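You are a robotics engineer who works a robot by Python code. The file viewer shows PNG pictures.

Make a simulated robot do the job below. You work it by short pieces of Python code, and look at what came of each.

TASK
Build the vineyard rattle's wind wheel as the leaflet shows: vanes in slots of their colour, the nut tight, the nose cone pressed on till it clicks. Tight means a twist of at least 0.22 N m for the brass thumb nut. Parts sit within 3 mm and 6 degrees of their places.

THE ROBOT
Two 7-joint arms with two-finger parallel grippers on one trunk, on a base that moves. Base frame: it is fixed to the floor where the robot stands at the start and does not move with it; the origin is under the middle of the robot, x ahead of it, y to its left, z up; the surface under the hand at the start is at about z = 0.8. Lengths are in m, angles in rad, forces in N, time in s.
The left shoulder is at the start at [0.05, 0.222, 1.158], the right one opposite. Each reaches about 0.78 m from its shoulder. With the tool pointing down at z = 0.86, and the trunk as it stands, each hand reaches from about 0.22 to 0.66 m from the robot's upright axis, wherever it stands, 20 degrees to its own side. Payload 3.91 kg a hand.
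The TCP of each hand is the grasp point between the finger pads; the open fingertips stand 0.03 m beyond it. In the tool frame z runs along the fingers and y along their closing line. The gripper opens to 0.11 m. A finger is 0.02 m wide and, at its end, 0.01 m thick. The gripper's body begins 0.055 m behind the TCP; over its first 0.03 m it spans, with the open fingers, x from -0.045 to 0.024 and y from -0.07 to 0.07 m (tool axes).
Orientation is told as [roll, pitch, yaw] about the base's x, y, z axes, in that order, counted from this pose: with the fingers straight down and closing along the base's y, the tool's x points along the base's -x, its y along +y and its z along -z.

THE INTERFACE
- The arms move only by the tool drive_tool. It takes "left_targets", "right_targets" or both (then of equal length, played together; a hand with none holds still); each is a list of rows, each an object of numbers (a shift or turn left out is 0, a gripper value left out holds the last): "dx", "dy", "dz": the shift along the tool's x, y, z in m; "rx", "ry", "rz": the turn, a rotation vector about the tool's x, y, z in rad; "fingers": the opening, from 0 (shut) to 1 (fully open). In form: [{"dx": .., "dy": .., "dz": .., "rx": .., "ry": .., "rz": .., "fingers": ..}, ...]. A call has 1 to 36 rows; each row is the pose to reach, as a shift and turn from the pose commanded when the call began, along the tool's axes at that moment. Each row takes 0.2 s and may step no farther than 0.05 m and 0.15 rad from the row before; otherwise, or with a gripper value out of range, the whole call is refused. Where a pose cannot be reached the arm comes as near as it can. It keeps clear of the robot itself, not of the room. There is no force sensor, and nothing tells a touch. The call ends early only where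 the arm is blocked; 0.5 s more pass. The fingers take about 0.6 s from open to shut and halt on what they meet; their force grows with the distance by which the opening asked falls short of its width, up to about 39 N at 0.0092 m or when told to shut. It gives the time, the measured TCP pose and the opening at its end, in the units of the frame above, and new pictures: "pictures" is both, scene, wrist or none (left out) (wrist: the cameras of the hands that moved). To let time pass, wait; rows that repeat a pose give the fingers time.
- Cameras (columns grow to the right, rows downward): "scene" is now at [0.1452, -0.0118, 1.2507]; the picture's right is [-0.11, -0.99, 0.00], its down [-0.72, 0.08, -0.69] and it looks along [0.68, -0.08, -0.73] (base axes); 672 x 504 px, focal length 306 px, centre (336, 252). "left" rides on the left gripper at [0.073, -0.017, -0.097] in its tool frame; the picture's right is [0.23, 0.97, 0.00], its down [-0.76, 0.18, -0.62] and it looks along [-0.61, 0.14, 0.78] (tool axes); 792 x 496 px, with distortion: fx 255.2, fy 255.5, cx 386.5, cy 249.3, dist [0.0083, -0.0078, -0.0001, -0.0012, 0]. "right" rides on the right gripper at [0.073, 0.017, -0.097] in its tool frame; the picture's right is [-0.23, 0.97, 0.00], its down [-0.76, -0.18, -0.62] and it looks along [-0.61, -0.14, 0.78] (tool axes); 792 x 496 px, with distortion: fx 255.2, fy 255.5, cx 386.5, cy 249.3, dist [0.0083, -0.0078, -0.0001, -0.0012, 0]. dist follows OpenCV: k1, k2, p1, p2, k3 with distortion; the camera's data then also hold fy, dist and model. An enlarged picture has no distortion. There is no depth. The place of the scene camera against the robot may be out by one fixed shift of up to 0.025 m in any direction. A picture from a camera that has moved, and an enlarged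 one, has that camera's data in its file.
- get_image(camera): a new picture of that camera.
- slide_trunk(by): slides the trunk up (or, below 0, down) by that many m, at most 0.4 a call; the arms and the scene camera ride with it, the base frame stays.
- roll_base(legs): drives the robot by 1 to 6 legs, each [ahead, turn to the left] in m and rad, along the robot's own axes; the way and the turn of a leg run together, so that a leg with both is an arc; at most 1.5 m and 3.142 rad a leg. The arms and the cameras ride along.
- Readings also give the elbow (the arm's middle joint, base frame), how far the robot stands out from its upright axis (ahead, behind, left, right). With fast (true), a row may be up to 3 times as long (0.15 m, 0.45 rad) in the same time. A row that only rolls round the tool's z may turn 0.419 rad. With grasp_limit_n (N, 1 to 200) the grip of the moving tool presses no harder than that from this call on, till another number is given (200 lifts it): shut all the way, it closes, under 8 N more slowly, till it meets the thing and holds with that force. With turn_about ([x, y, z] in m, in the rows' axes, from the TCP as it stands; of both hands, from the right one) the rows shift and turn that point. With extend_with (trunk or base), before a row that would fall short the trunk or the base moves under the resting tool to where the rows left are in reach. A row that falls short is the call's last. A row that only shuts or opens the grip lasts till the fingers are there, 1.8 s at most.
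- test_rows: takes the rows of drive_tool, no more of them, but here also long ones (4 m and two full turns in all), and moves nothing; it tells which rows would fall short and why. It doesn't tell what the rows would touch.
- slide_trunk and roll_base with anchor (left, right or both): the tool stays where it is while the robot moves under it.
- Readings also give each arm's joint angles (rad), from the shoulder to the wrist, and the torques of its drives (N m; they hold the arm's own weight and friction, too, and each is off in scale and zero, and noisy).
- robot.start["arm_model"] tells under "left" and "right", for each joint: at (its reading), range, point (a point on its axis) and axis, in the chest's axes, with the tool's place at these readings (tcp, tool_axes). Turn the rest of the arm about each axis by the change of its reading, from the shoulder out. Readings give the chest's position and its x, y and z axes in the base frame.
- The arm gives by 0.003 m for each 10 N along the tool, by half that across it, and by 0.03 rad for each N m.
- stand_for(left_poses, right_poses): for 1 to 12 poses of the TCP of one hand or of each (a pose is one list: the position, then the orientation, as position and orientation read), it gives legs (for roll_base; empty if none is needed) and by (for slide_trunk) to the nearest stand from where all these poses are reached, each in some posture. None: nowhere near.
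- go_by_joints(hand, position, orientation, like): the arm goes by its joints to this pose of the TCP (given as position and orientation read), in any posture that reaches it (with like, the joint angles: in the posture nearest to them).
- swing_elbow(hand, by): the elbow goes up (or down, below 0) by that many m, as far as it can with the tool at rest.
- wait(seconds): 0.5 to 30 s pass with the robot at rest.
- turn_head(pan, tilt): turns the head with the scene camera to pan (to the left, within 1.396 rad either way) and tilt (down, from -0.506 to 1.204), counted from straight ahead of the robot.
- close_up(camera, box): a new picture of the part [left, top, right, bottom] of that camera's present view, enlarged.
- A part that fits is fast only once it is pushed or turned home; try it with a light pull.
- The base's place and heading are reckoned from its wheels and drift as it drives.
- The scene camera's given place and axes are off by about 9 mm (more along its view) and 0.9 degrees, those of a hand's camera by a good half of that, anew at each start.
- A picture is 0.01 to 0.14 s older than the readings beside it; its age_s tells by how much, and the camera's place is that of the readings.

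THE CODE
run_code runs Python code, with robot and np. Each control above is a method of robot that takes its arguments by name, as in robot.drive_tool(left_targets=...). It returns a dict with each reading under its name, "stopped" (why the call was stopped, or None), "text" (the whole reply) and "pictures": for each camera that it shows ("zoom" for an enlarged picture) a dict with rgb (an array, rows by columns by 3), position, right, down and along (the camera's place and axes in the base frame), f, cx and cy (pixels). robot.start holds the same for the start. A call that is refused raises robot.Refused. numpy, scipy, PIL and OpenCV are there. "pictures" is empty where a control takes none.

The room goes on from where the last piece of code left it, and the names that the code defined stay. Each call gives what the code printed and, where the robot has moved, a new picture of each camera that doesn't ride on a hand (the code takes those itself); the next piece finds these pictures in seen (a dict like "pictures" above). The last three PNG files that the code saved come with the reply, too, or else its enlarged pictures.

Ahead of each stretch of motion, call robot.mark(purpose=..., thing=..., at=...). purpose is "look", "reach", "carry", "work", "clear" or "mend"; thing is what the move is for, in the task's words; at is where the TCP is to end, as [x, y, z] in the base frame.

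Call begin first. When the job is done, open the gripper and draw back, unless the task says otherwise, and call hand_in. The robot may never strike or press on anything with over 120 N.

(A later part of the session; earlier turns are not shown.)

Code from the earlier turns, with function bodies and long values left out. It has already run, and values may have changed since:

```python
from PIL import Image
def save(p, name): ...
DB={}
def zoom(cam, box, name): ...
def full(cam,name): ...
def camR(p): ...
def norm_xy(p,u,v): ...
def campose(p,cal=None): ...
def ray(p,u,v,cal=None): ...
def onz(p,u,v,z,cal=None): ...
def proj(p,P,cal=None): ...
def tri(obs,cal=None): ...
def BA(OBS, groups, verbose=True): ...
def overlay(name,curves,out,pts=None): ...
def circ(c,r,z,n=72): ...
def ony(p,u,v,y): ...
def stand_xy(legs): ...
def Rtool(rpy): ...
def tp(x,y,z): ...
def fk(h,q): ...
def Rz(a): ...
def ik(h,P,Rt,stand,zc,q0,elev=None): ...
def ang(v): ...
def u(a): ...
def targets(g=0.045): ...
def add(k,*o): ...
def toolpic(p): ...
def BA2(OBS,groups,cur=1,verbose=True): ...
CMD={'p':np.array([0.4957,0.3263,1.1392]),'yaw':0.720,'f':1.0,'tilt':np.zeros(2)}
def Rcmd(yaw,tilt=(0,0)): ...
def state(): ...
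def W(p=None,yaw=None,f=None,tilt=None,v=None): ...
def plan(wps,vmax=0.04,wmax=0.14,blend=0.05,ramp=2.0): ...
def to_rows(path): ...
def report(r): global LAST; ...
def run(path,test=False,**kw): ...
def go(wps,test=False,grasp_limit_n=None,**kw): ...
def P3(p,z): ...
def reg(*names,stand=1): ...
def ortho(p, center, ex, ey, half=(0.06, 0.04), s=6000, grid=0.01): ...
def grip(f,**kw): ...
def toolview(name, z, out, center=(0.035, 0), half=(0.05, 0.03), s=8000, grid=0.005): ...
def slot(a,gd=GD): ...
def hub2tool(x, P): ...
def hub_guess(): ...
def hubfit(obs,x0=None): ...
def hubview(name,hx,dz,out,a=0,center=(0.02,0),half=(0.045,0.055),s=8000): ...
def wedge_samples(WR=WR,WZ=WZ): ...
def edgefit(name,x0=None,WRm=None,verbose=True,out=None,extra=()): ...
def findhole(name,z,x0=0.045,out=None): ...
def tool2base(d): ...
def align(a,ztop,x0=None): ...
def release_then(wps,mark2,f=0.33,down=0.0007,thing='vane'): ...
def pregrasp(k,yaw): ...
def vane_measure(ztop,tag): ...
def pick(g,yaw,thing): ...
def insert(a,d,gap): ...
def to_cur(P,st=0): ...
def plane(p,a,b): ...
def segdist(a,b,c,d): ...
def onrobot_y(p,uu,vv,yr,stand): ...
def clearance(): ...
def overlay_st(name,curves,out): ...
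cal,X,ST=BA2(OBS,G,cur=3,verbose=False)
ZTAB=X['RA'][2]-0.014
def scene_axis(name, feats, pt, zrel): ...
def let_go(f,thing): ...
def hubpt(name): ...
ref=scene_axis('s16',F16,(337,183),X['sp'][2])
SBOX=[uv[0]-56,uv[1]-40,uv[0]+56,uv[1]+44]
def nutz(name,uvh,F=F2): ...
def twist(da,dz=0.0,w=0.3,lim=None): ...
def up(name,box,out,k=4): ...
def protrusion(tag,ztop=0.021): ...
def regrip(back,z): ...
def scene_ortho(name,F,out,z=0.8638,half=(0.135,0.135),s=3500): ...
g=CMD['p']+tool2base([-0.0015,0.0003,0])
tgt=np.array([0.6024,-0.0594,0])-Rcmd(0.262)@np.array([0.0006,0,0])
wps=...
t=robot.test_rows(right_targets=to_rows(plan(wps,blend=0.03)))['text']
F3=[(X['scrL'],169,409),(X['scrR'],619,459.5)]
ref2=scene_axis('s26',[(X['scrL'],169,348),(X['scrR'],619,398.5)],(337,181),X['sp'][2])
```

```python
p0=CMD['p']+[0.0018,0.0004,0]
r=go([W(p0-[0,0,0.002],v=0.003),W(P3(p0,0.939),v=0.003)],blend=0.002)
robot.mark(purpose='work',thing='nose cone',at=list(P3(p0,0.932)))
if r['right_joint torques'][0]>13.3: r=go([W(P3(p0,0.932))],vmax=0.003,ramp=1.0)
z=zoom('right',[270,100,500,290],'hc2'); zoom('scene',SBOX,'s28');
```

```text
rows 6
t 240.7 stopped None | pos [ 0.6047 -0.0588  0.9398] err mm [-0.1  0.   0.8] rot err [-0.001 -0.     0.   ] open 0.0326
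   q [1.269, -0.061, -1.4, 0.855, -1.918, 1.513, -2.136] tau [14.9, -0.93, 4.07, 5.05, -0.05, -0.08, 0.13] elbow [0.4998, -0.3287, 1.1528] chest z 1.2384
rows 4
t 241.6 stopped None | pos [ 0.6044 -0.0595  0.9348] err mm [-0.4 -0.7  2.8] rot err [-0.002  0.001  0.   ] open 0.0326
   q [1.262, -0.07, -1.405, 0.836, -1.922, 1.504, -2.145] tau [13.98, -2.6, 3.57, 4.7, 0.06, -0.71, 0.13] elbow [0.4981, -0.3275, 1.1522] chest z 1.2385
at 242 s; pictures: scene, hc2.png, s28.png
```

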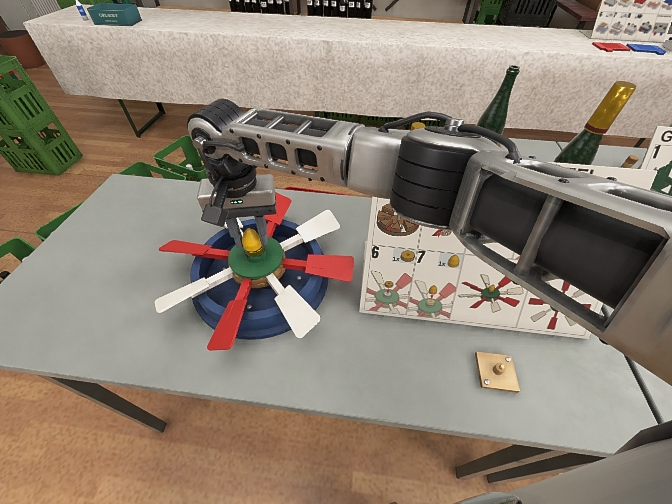

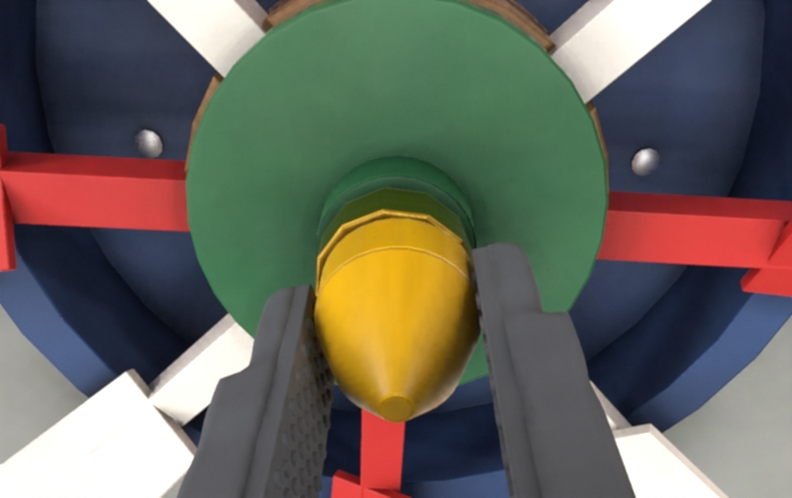

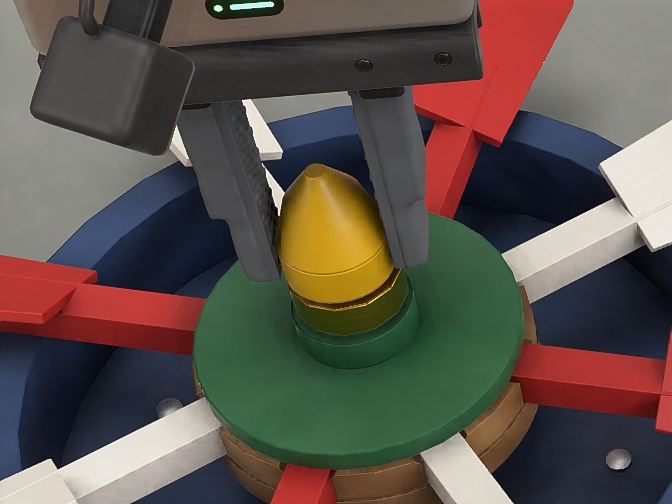

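```python
robot.mark(purpose='work',thing='nose cone',at=list(P3(CMD['p'],0.932)))
r=go([W(P3(CMD['p']+[-0.0003,-0.0003,0],0.9265))],vmax=0.002,ramp=1.0)
z=zoom('right',[270,100,500,290],'hc3'); zoom('scene',SBOX,'s29');
```

```text
rows 4
t 242.7 stopped None | pos [ 0.6048 -0.0597  0.9339] err mm [ 0.3 -0.6  7.4] rot err [-0.004  0.001 -0.001] open 0.0326
   q [1.26, -0.072, -1.408, 0.831, -1.922, 1.501, -2.149] tau [9.23, -2.4, 1.74, 3.93, 0.11, -1.27, 0.06] elbow [0.4976, -0.3242, 1.1515] chest z 1.2391
at 243 s; pictures: scene, hc3.png, s29.png
```

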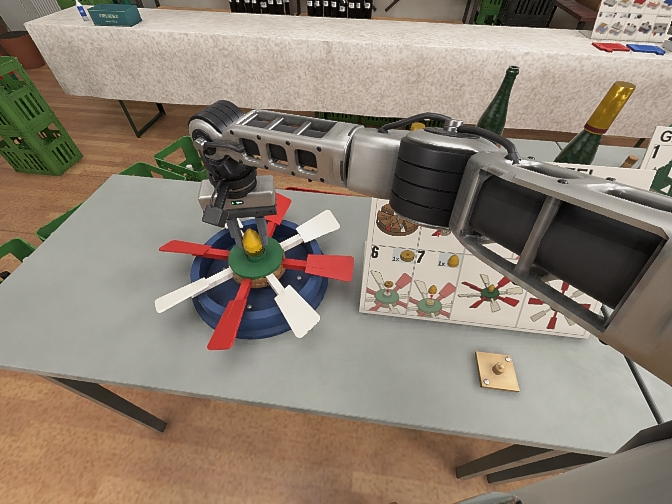

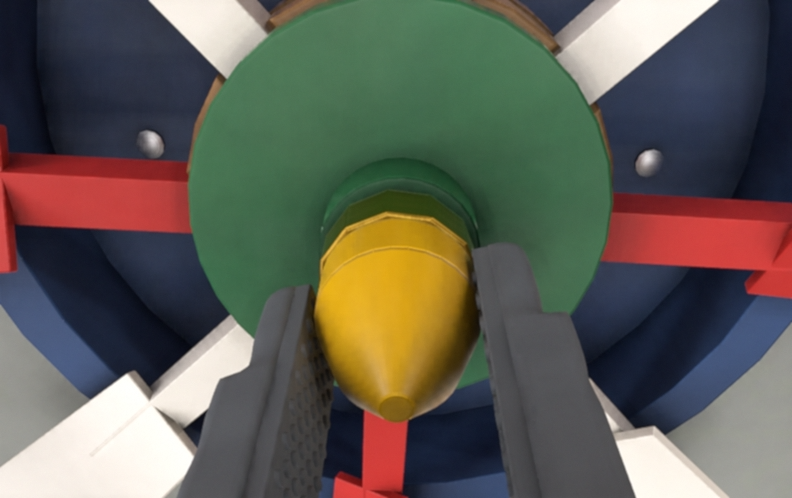

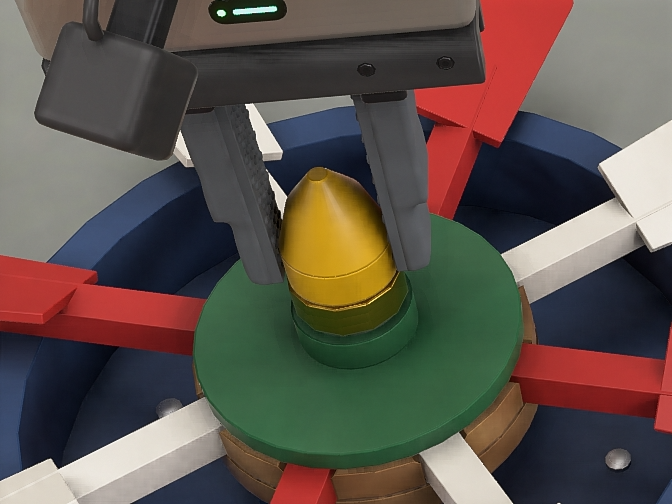

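```python
def cone_z(name,tip,scr):
    p=DB[name]; e=np.array(scr)-proj(p,X['scrR'])[0]; e0=np.array([619,398.5])-proj(DB['s26'],X['scrR'])[0]
    s=onz(DB['s26'],337-e0[0],181-e0[1],X['sp'][2])
    zs=np.arange(0.925,0.96,0.0001); pr=proj(p,np.c_[np.full(len(zs),s[0]),np.full(len(zs),s[1]),zs])+e
    i=np.argmin(np.linalg.norm(pr-tip,axis=1)); return zs[i].round(4),(np.array(tip)-pr[i]).round(1)
print(cone_z('s28',(314.5,170.5),(618,459.5)),cone_z('s29',(317.5,174),(617.5,459.5)),'flush would be',X['sp'][2]-0.012+(X['cone'][2]-ZTAB))
Image.fromarray(np.hstack([up('s28',(270,230,420,350),'t.png',3),up('s29',(270,230,420,350),'t.png',3)])).save('o2.png')
zoom('right',[320,165,452,248],'hc4');
```

```text
(np.float64(0.9409), array([-0.8,  0.2])) (np.float64(0.9393), array([ 1.3, -0.4])) flush would be 0.9374886399671044
at 243 s; pictures: t.png, o2.png, hc4.png
```

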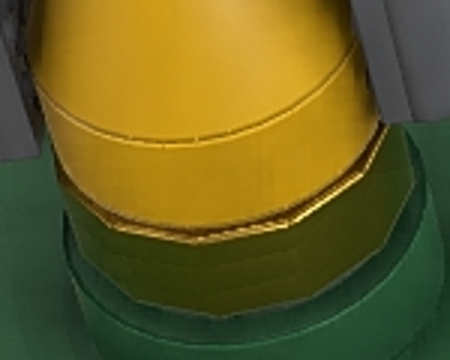

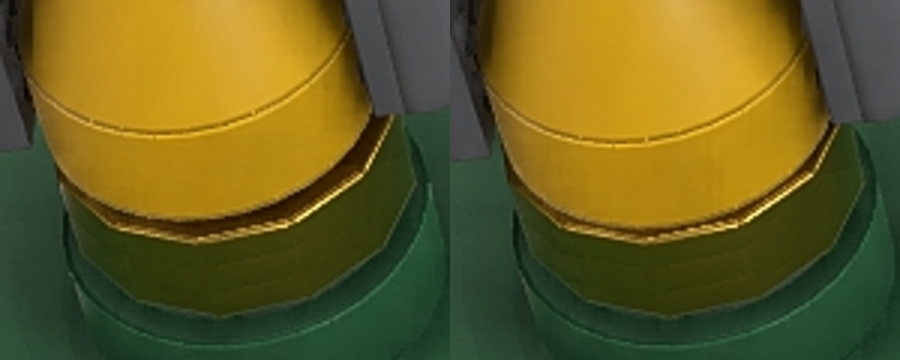

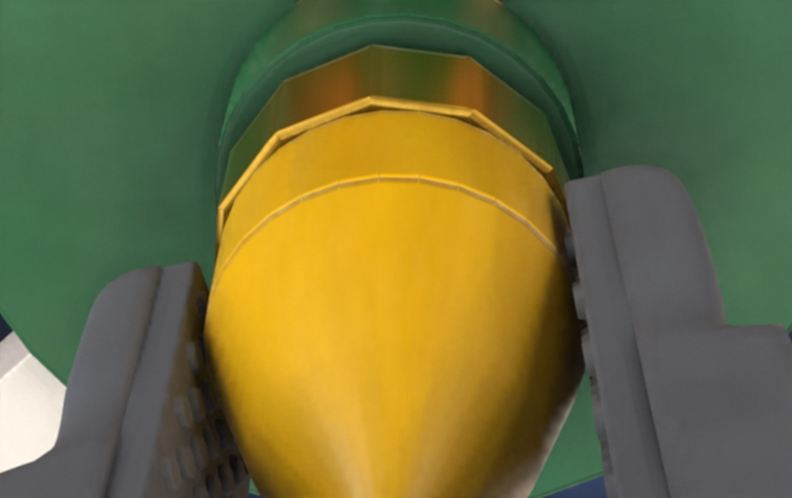

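```python
r=go([W(P3(CMD['p'],0.9215))],vmax=0.0025,ramp=1.0)
zoom('right',[320,165,452,248],'hc5'); zoom('scene',SBOX,'s30')
Image.fromarray(np.hstack([up('s29',(270,150,420,350),'t.png',3),up('s30',(270,150,420,350),'t.png',3)])).save('o2.png'); save(DB['hc5'],'hc5.png')
```

```text
rows 4
t 243.6 stopped None | pos [ 0.6048 -0.0597  0.9338] err mm [ 0.3 -0.6 12.3] rot err [-0.002  0.    -0.001] open 0.0326
   q [1.26, -0.073, -1.408, 0.826, -1.922, 1.497, -2.152] tau [6.63, -1.76, 0.64, 3.78, 0.11, -1.6, 0.2] elbow [0.4976, -0.3242, 1.1515] chest z 1.2387
at 244 s; pictures: scene, t.png, o2.png, hc5.png
```

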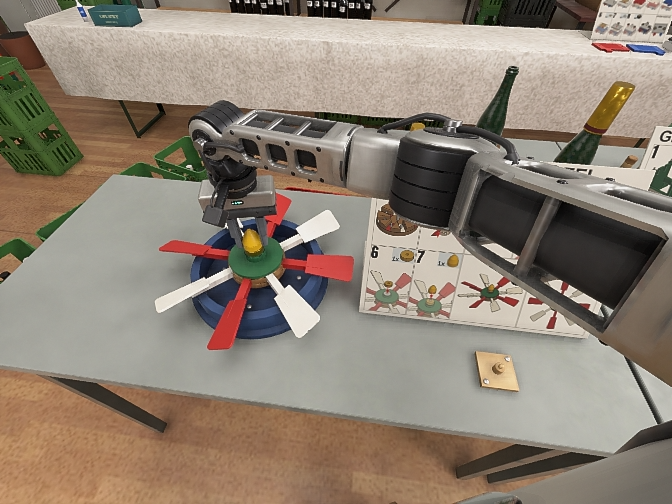

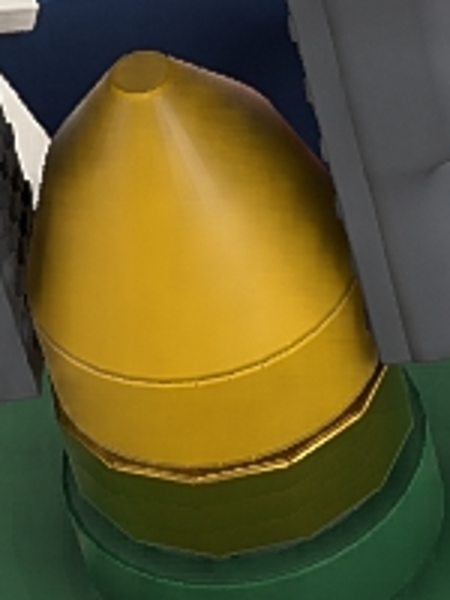

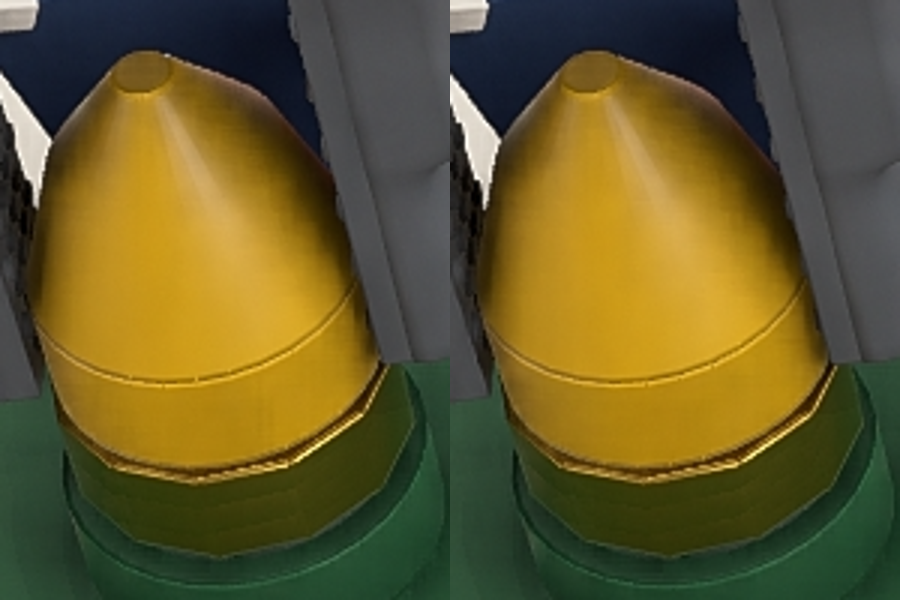

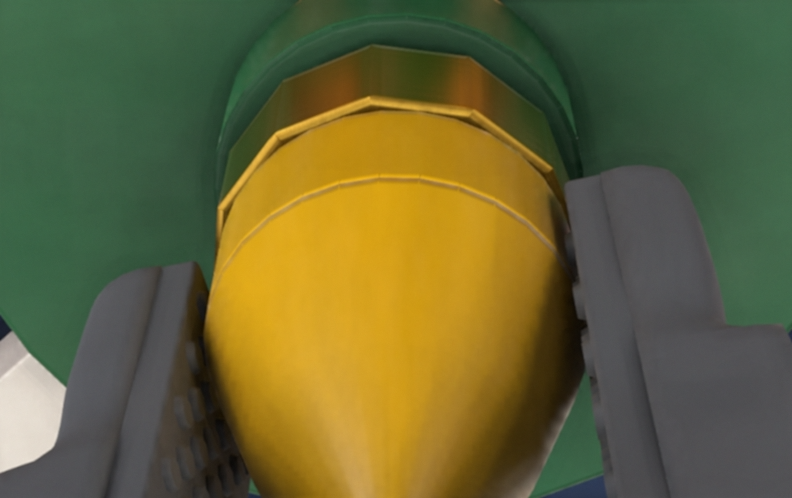

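```python
robot.mark(purpose='work',thing='nose cone',at=list(P3(CMD['p'],0.9365)))
r=go([W(P3(CMD['p'],0.9365))],vmax=0.004,ramp=1.0)
zoom('right',[320,165,452,248],'hc6'); zoom('scene',SBOX,'s31')
Image.fromarray(np.hstack([up('s30',(180,150,480,500),'t.png',2),up('s31',(180,150,480,500),'t.png',2)])).save('o2.png'); save(DB['hc6'],'hc6.png'); save(DB['s31'],'s31.png')
```

```text
rows 5
t 244.8 stopped None | pos [ 0.6049 -0.0597  0.934 ] err mm [ 0.4 -0.6 -2.5] rot err [-0.002  0.001 -0.001] open 0.0326
   q [1.262, -0.063, -1.41, 0.85, -1.92, 1.503, -2.14] tau [18.79, -1.76, 5.62, 5.66, 0.22, -0.15, 0.24] elbow [0.4988, -0.3278, 1.1526] chest z 1.2373
at 245 s; pictures: scene, o2.png, hc6.png, s31.png
```

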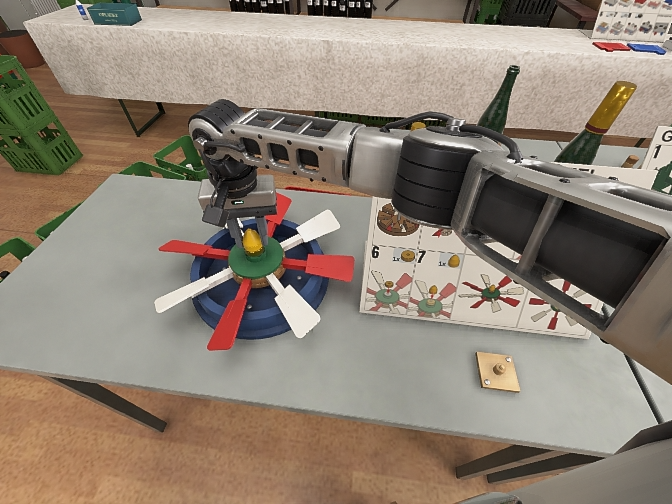

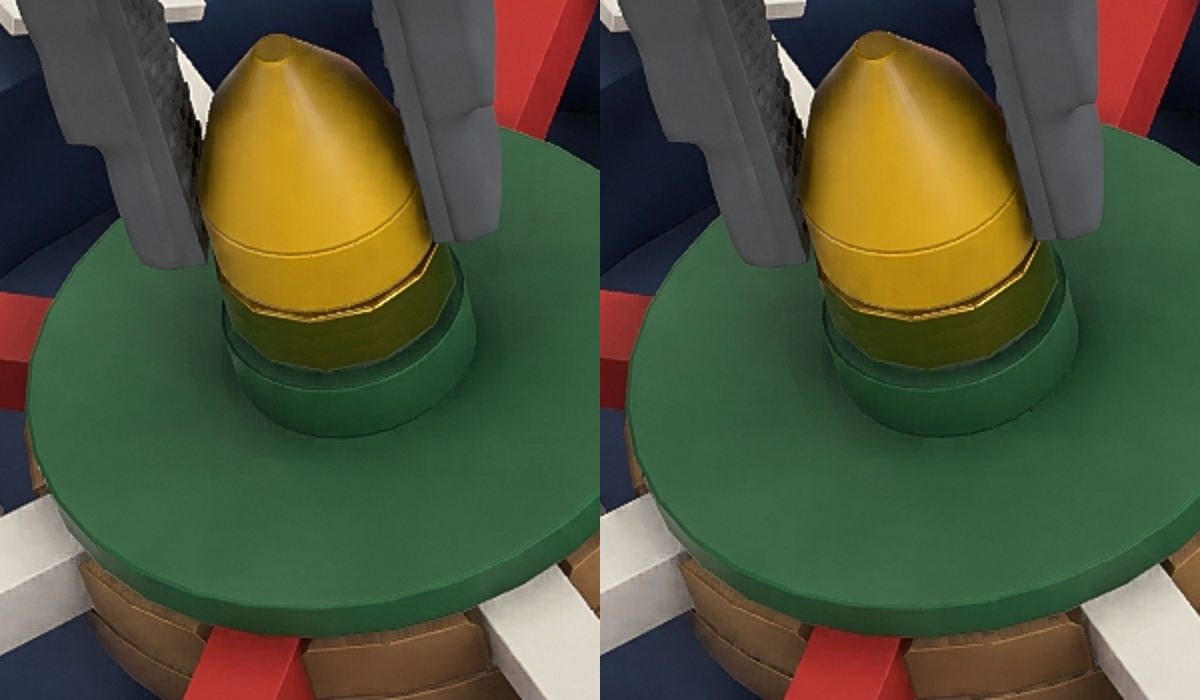

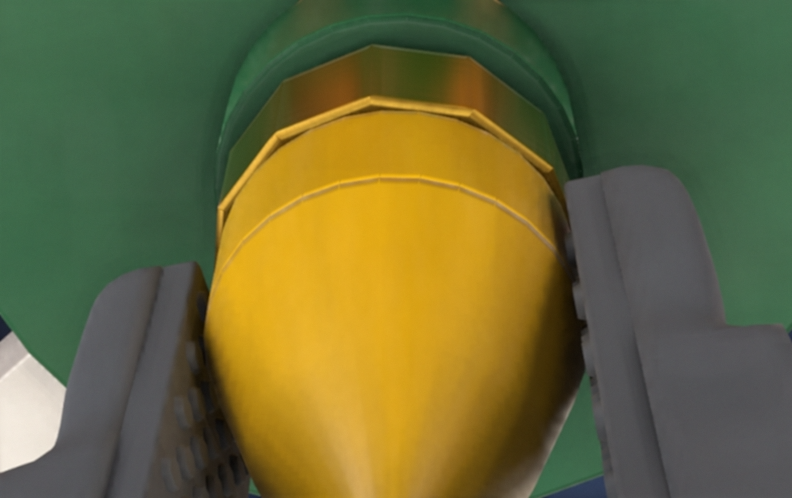

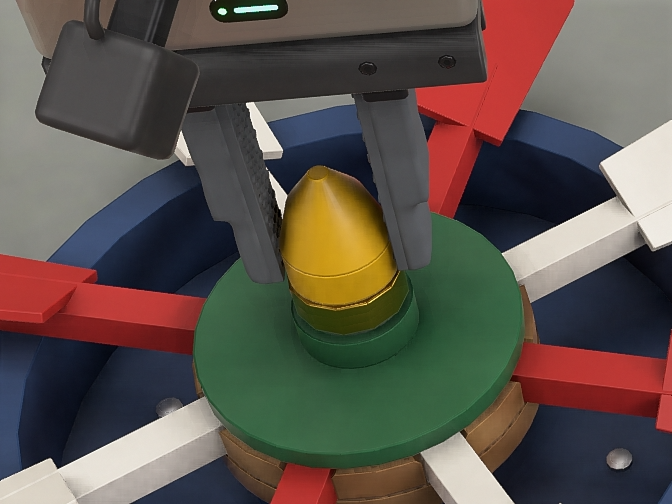

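```python
end=np.array([0.47,-0.30,1.06])
robot.mark(purpose='clear',thing='nose cone',at=list(end))
s=state(); s[2]=0.9335; s2=s.copy(); s2[4]=0.55; run(np.array([s,s2,s2]))
wps=[W(P3(CMD['p'],1.01),f=0.7,v=0.03),W(end,f=1.0)]
t=robot.test_rows(right_targets=to_rows(plan(wps,blend=0.03)))['text']; print(t)
assert 'every row' in t
go(wps,blend=0.03); clearance()
zoom('scene',[150,180,365,355],'f1'); zoom('scene',SBOX,'f2'); zoom('right',[500,90,792,340],'f3');
```

```text
t 245.7 stopped None | pos [ 0.6047 -0.0588  0.9341] err mm [0.2 0.3 0.6] rot err [-0.002  0.001 -0.001] open 0.0607
   q [1.264, -0.07, -1.41, 0.838, -1.918, 1.501, -2.143] tau [14.84, -0.94, 3.87, 4.59, -0.04, 0.05, 0.19] elbow [0.4971, -0.3282, 1.1533] chest z 1.2376
every row is in reach
rows 12
t 248.6 stopped None | pos [ 0.4696 -0.3008  1.0607] err mm [-0.4 -0.8  0.7] rot err [-0.001  0.002  0.   ] open 0.1089
   q [1.382, 0.824, -1.306, 2.3, -1.583, 1.749, -1.581] tau [10.14, 0.69, 4.73, 2.91, 0.05, 0.12, 0.18] elbow [0.5213, -0.5793, 1.2003] chest z 1.2353
elbow [ 0.523 -0.58   1.2  ] wrist [ 0.471 -0.301  1.251] forearm axis to leaflet top 0.219
at 249 s; pictures: scene, f1.png, f2.png, f3.png
```

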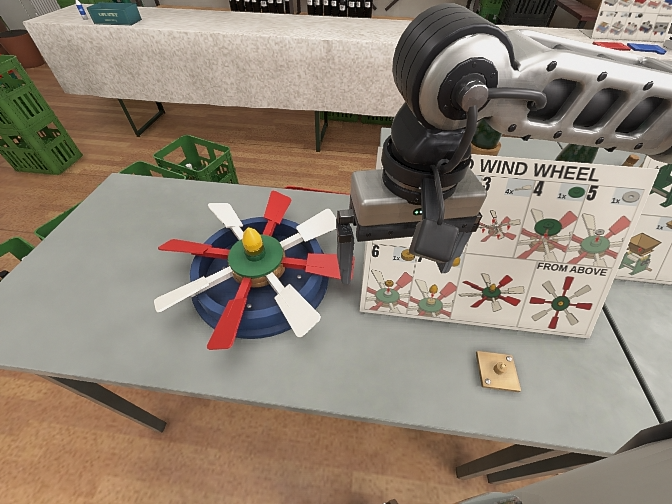

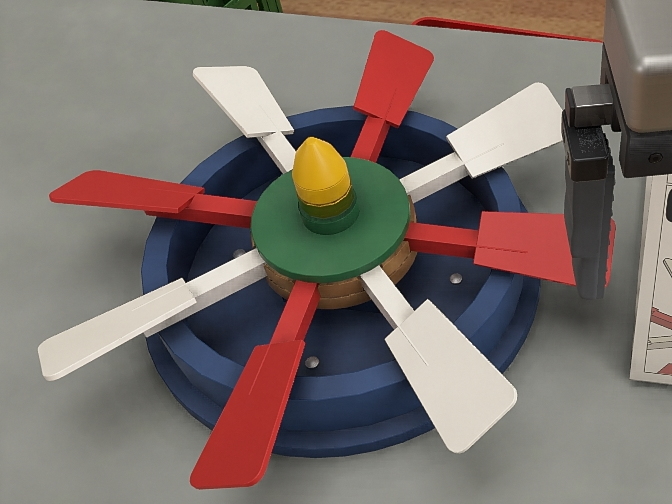

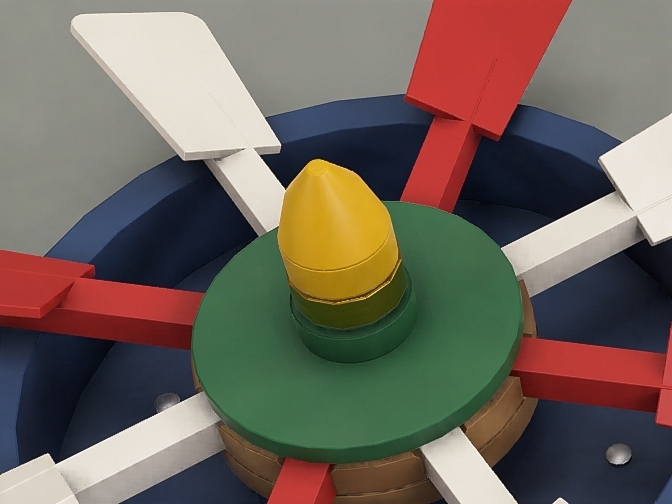

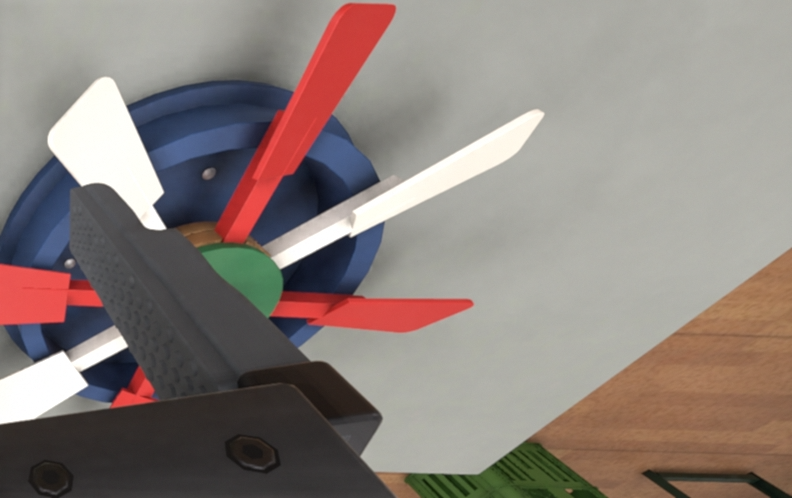

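```python
zoom('scene',[185,200,335,312],'f4')
p=DB['f4']; print(proj(p,X['scrR']),proj(p,X['scrL']))
def dome(name,guess):
    g=DB[name]['rgb'].astype(float); x0,y0=int(guess[0]),int(guess[1]); w=g[y0-18:y0+19,x0-18:x0+19]; m=(w[...,0]>0.8*w[...,2]); ys,xs=np.where(m); return xs.mean()+x0-18,ys.mean()+y0-18
sc=dome('f4',proj(p,X['scrR'])[0]); print(sc)
scene_ortho('f4',[(X['scrR'],*sc)],'o1.png',half=(0.125,0.125),s=4000)
save(DB['f4'],'f4.png')
```

```text
[[509.3778 343.7692]] [[172.7385 305.7657]]
(np.float64(510.6726618705036), np.float64(344.25539568345323))
pix shift [1.2949 0.4862] [array([1.3, 0.5])]
at 249 s; pictures: o1.png, f4.png
```

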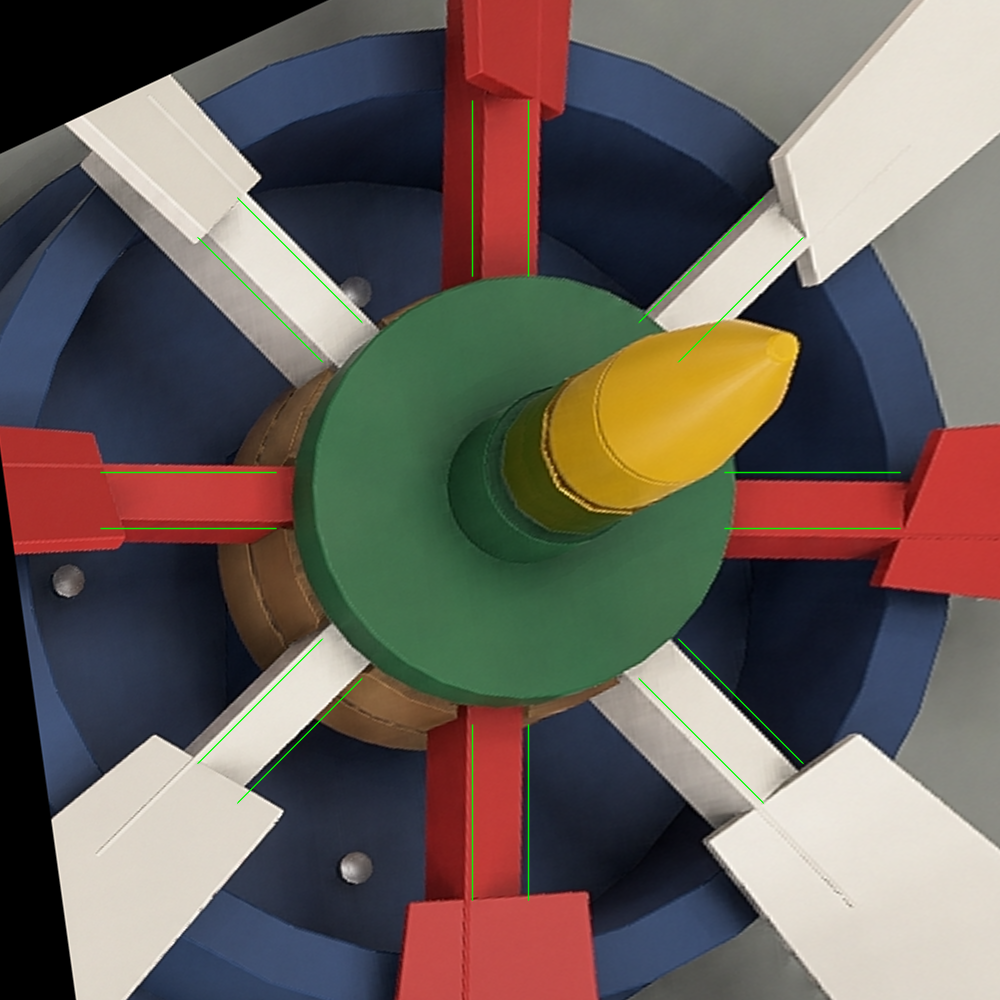

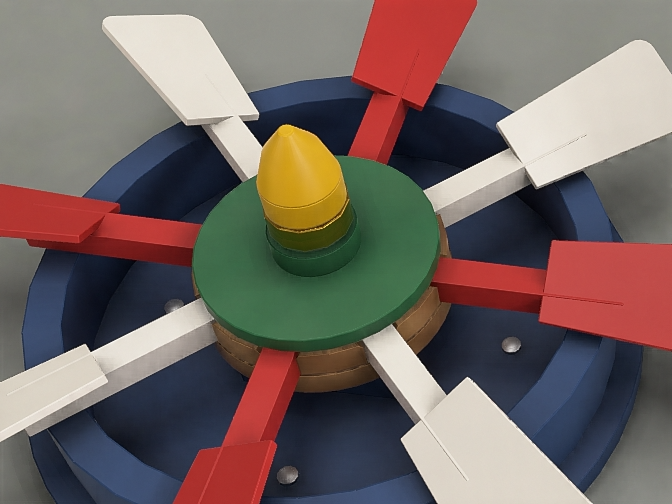

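Request:
hand_in()

```text
Handed in.
```

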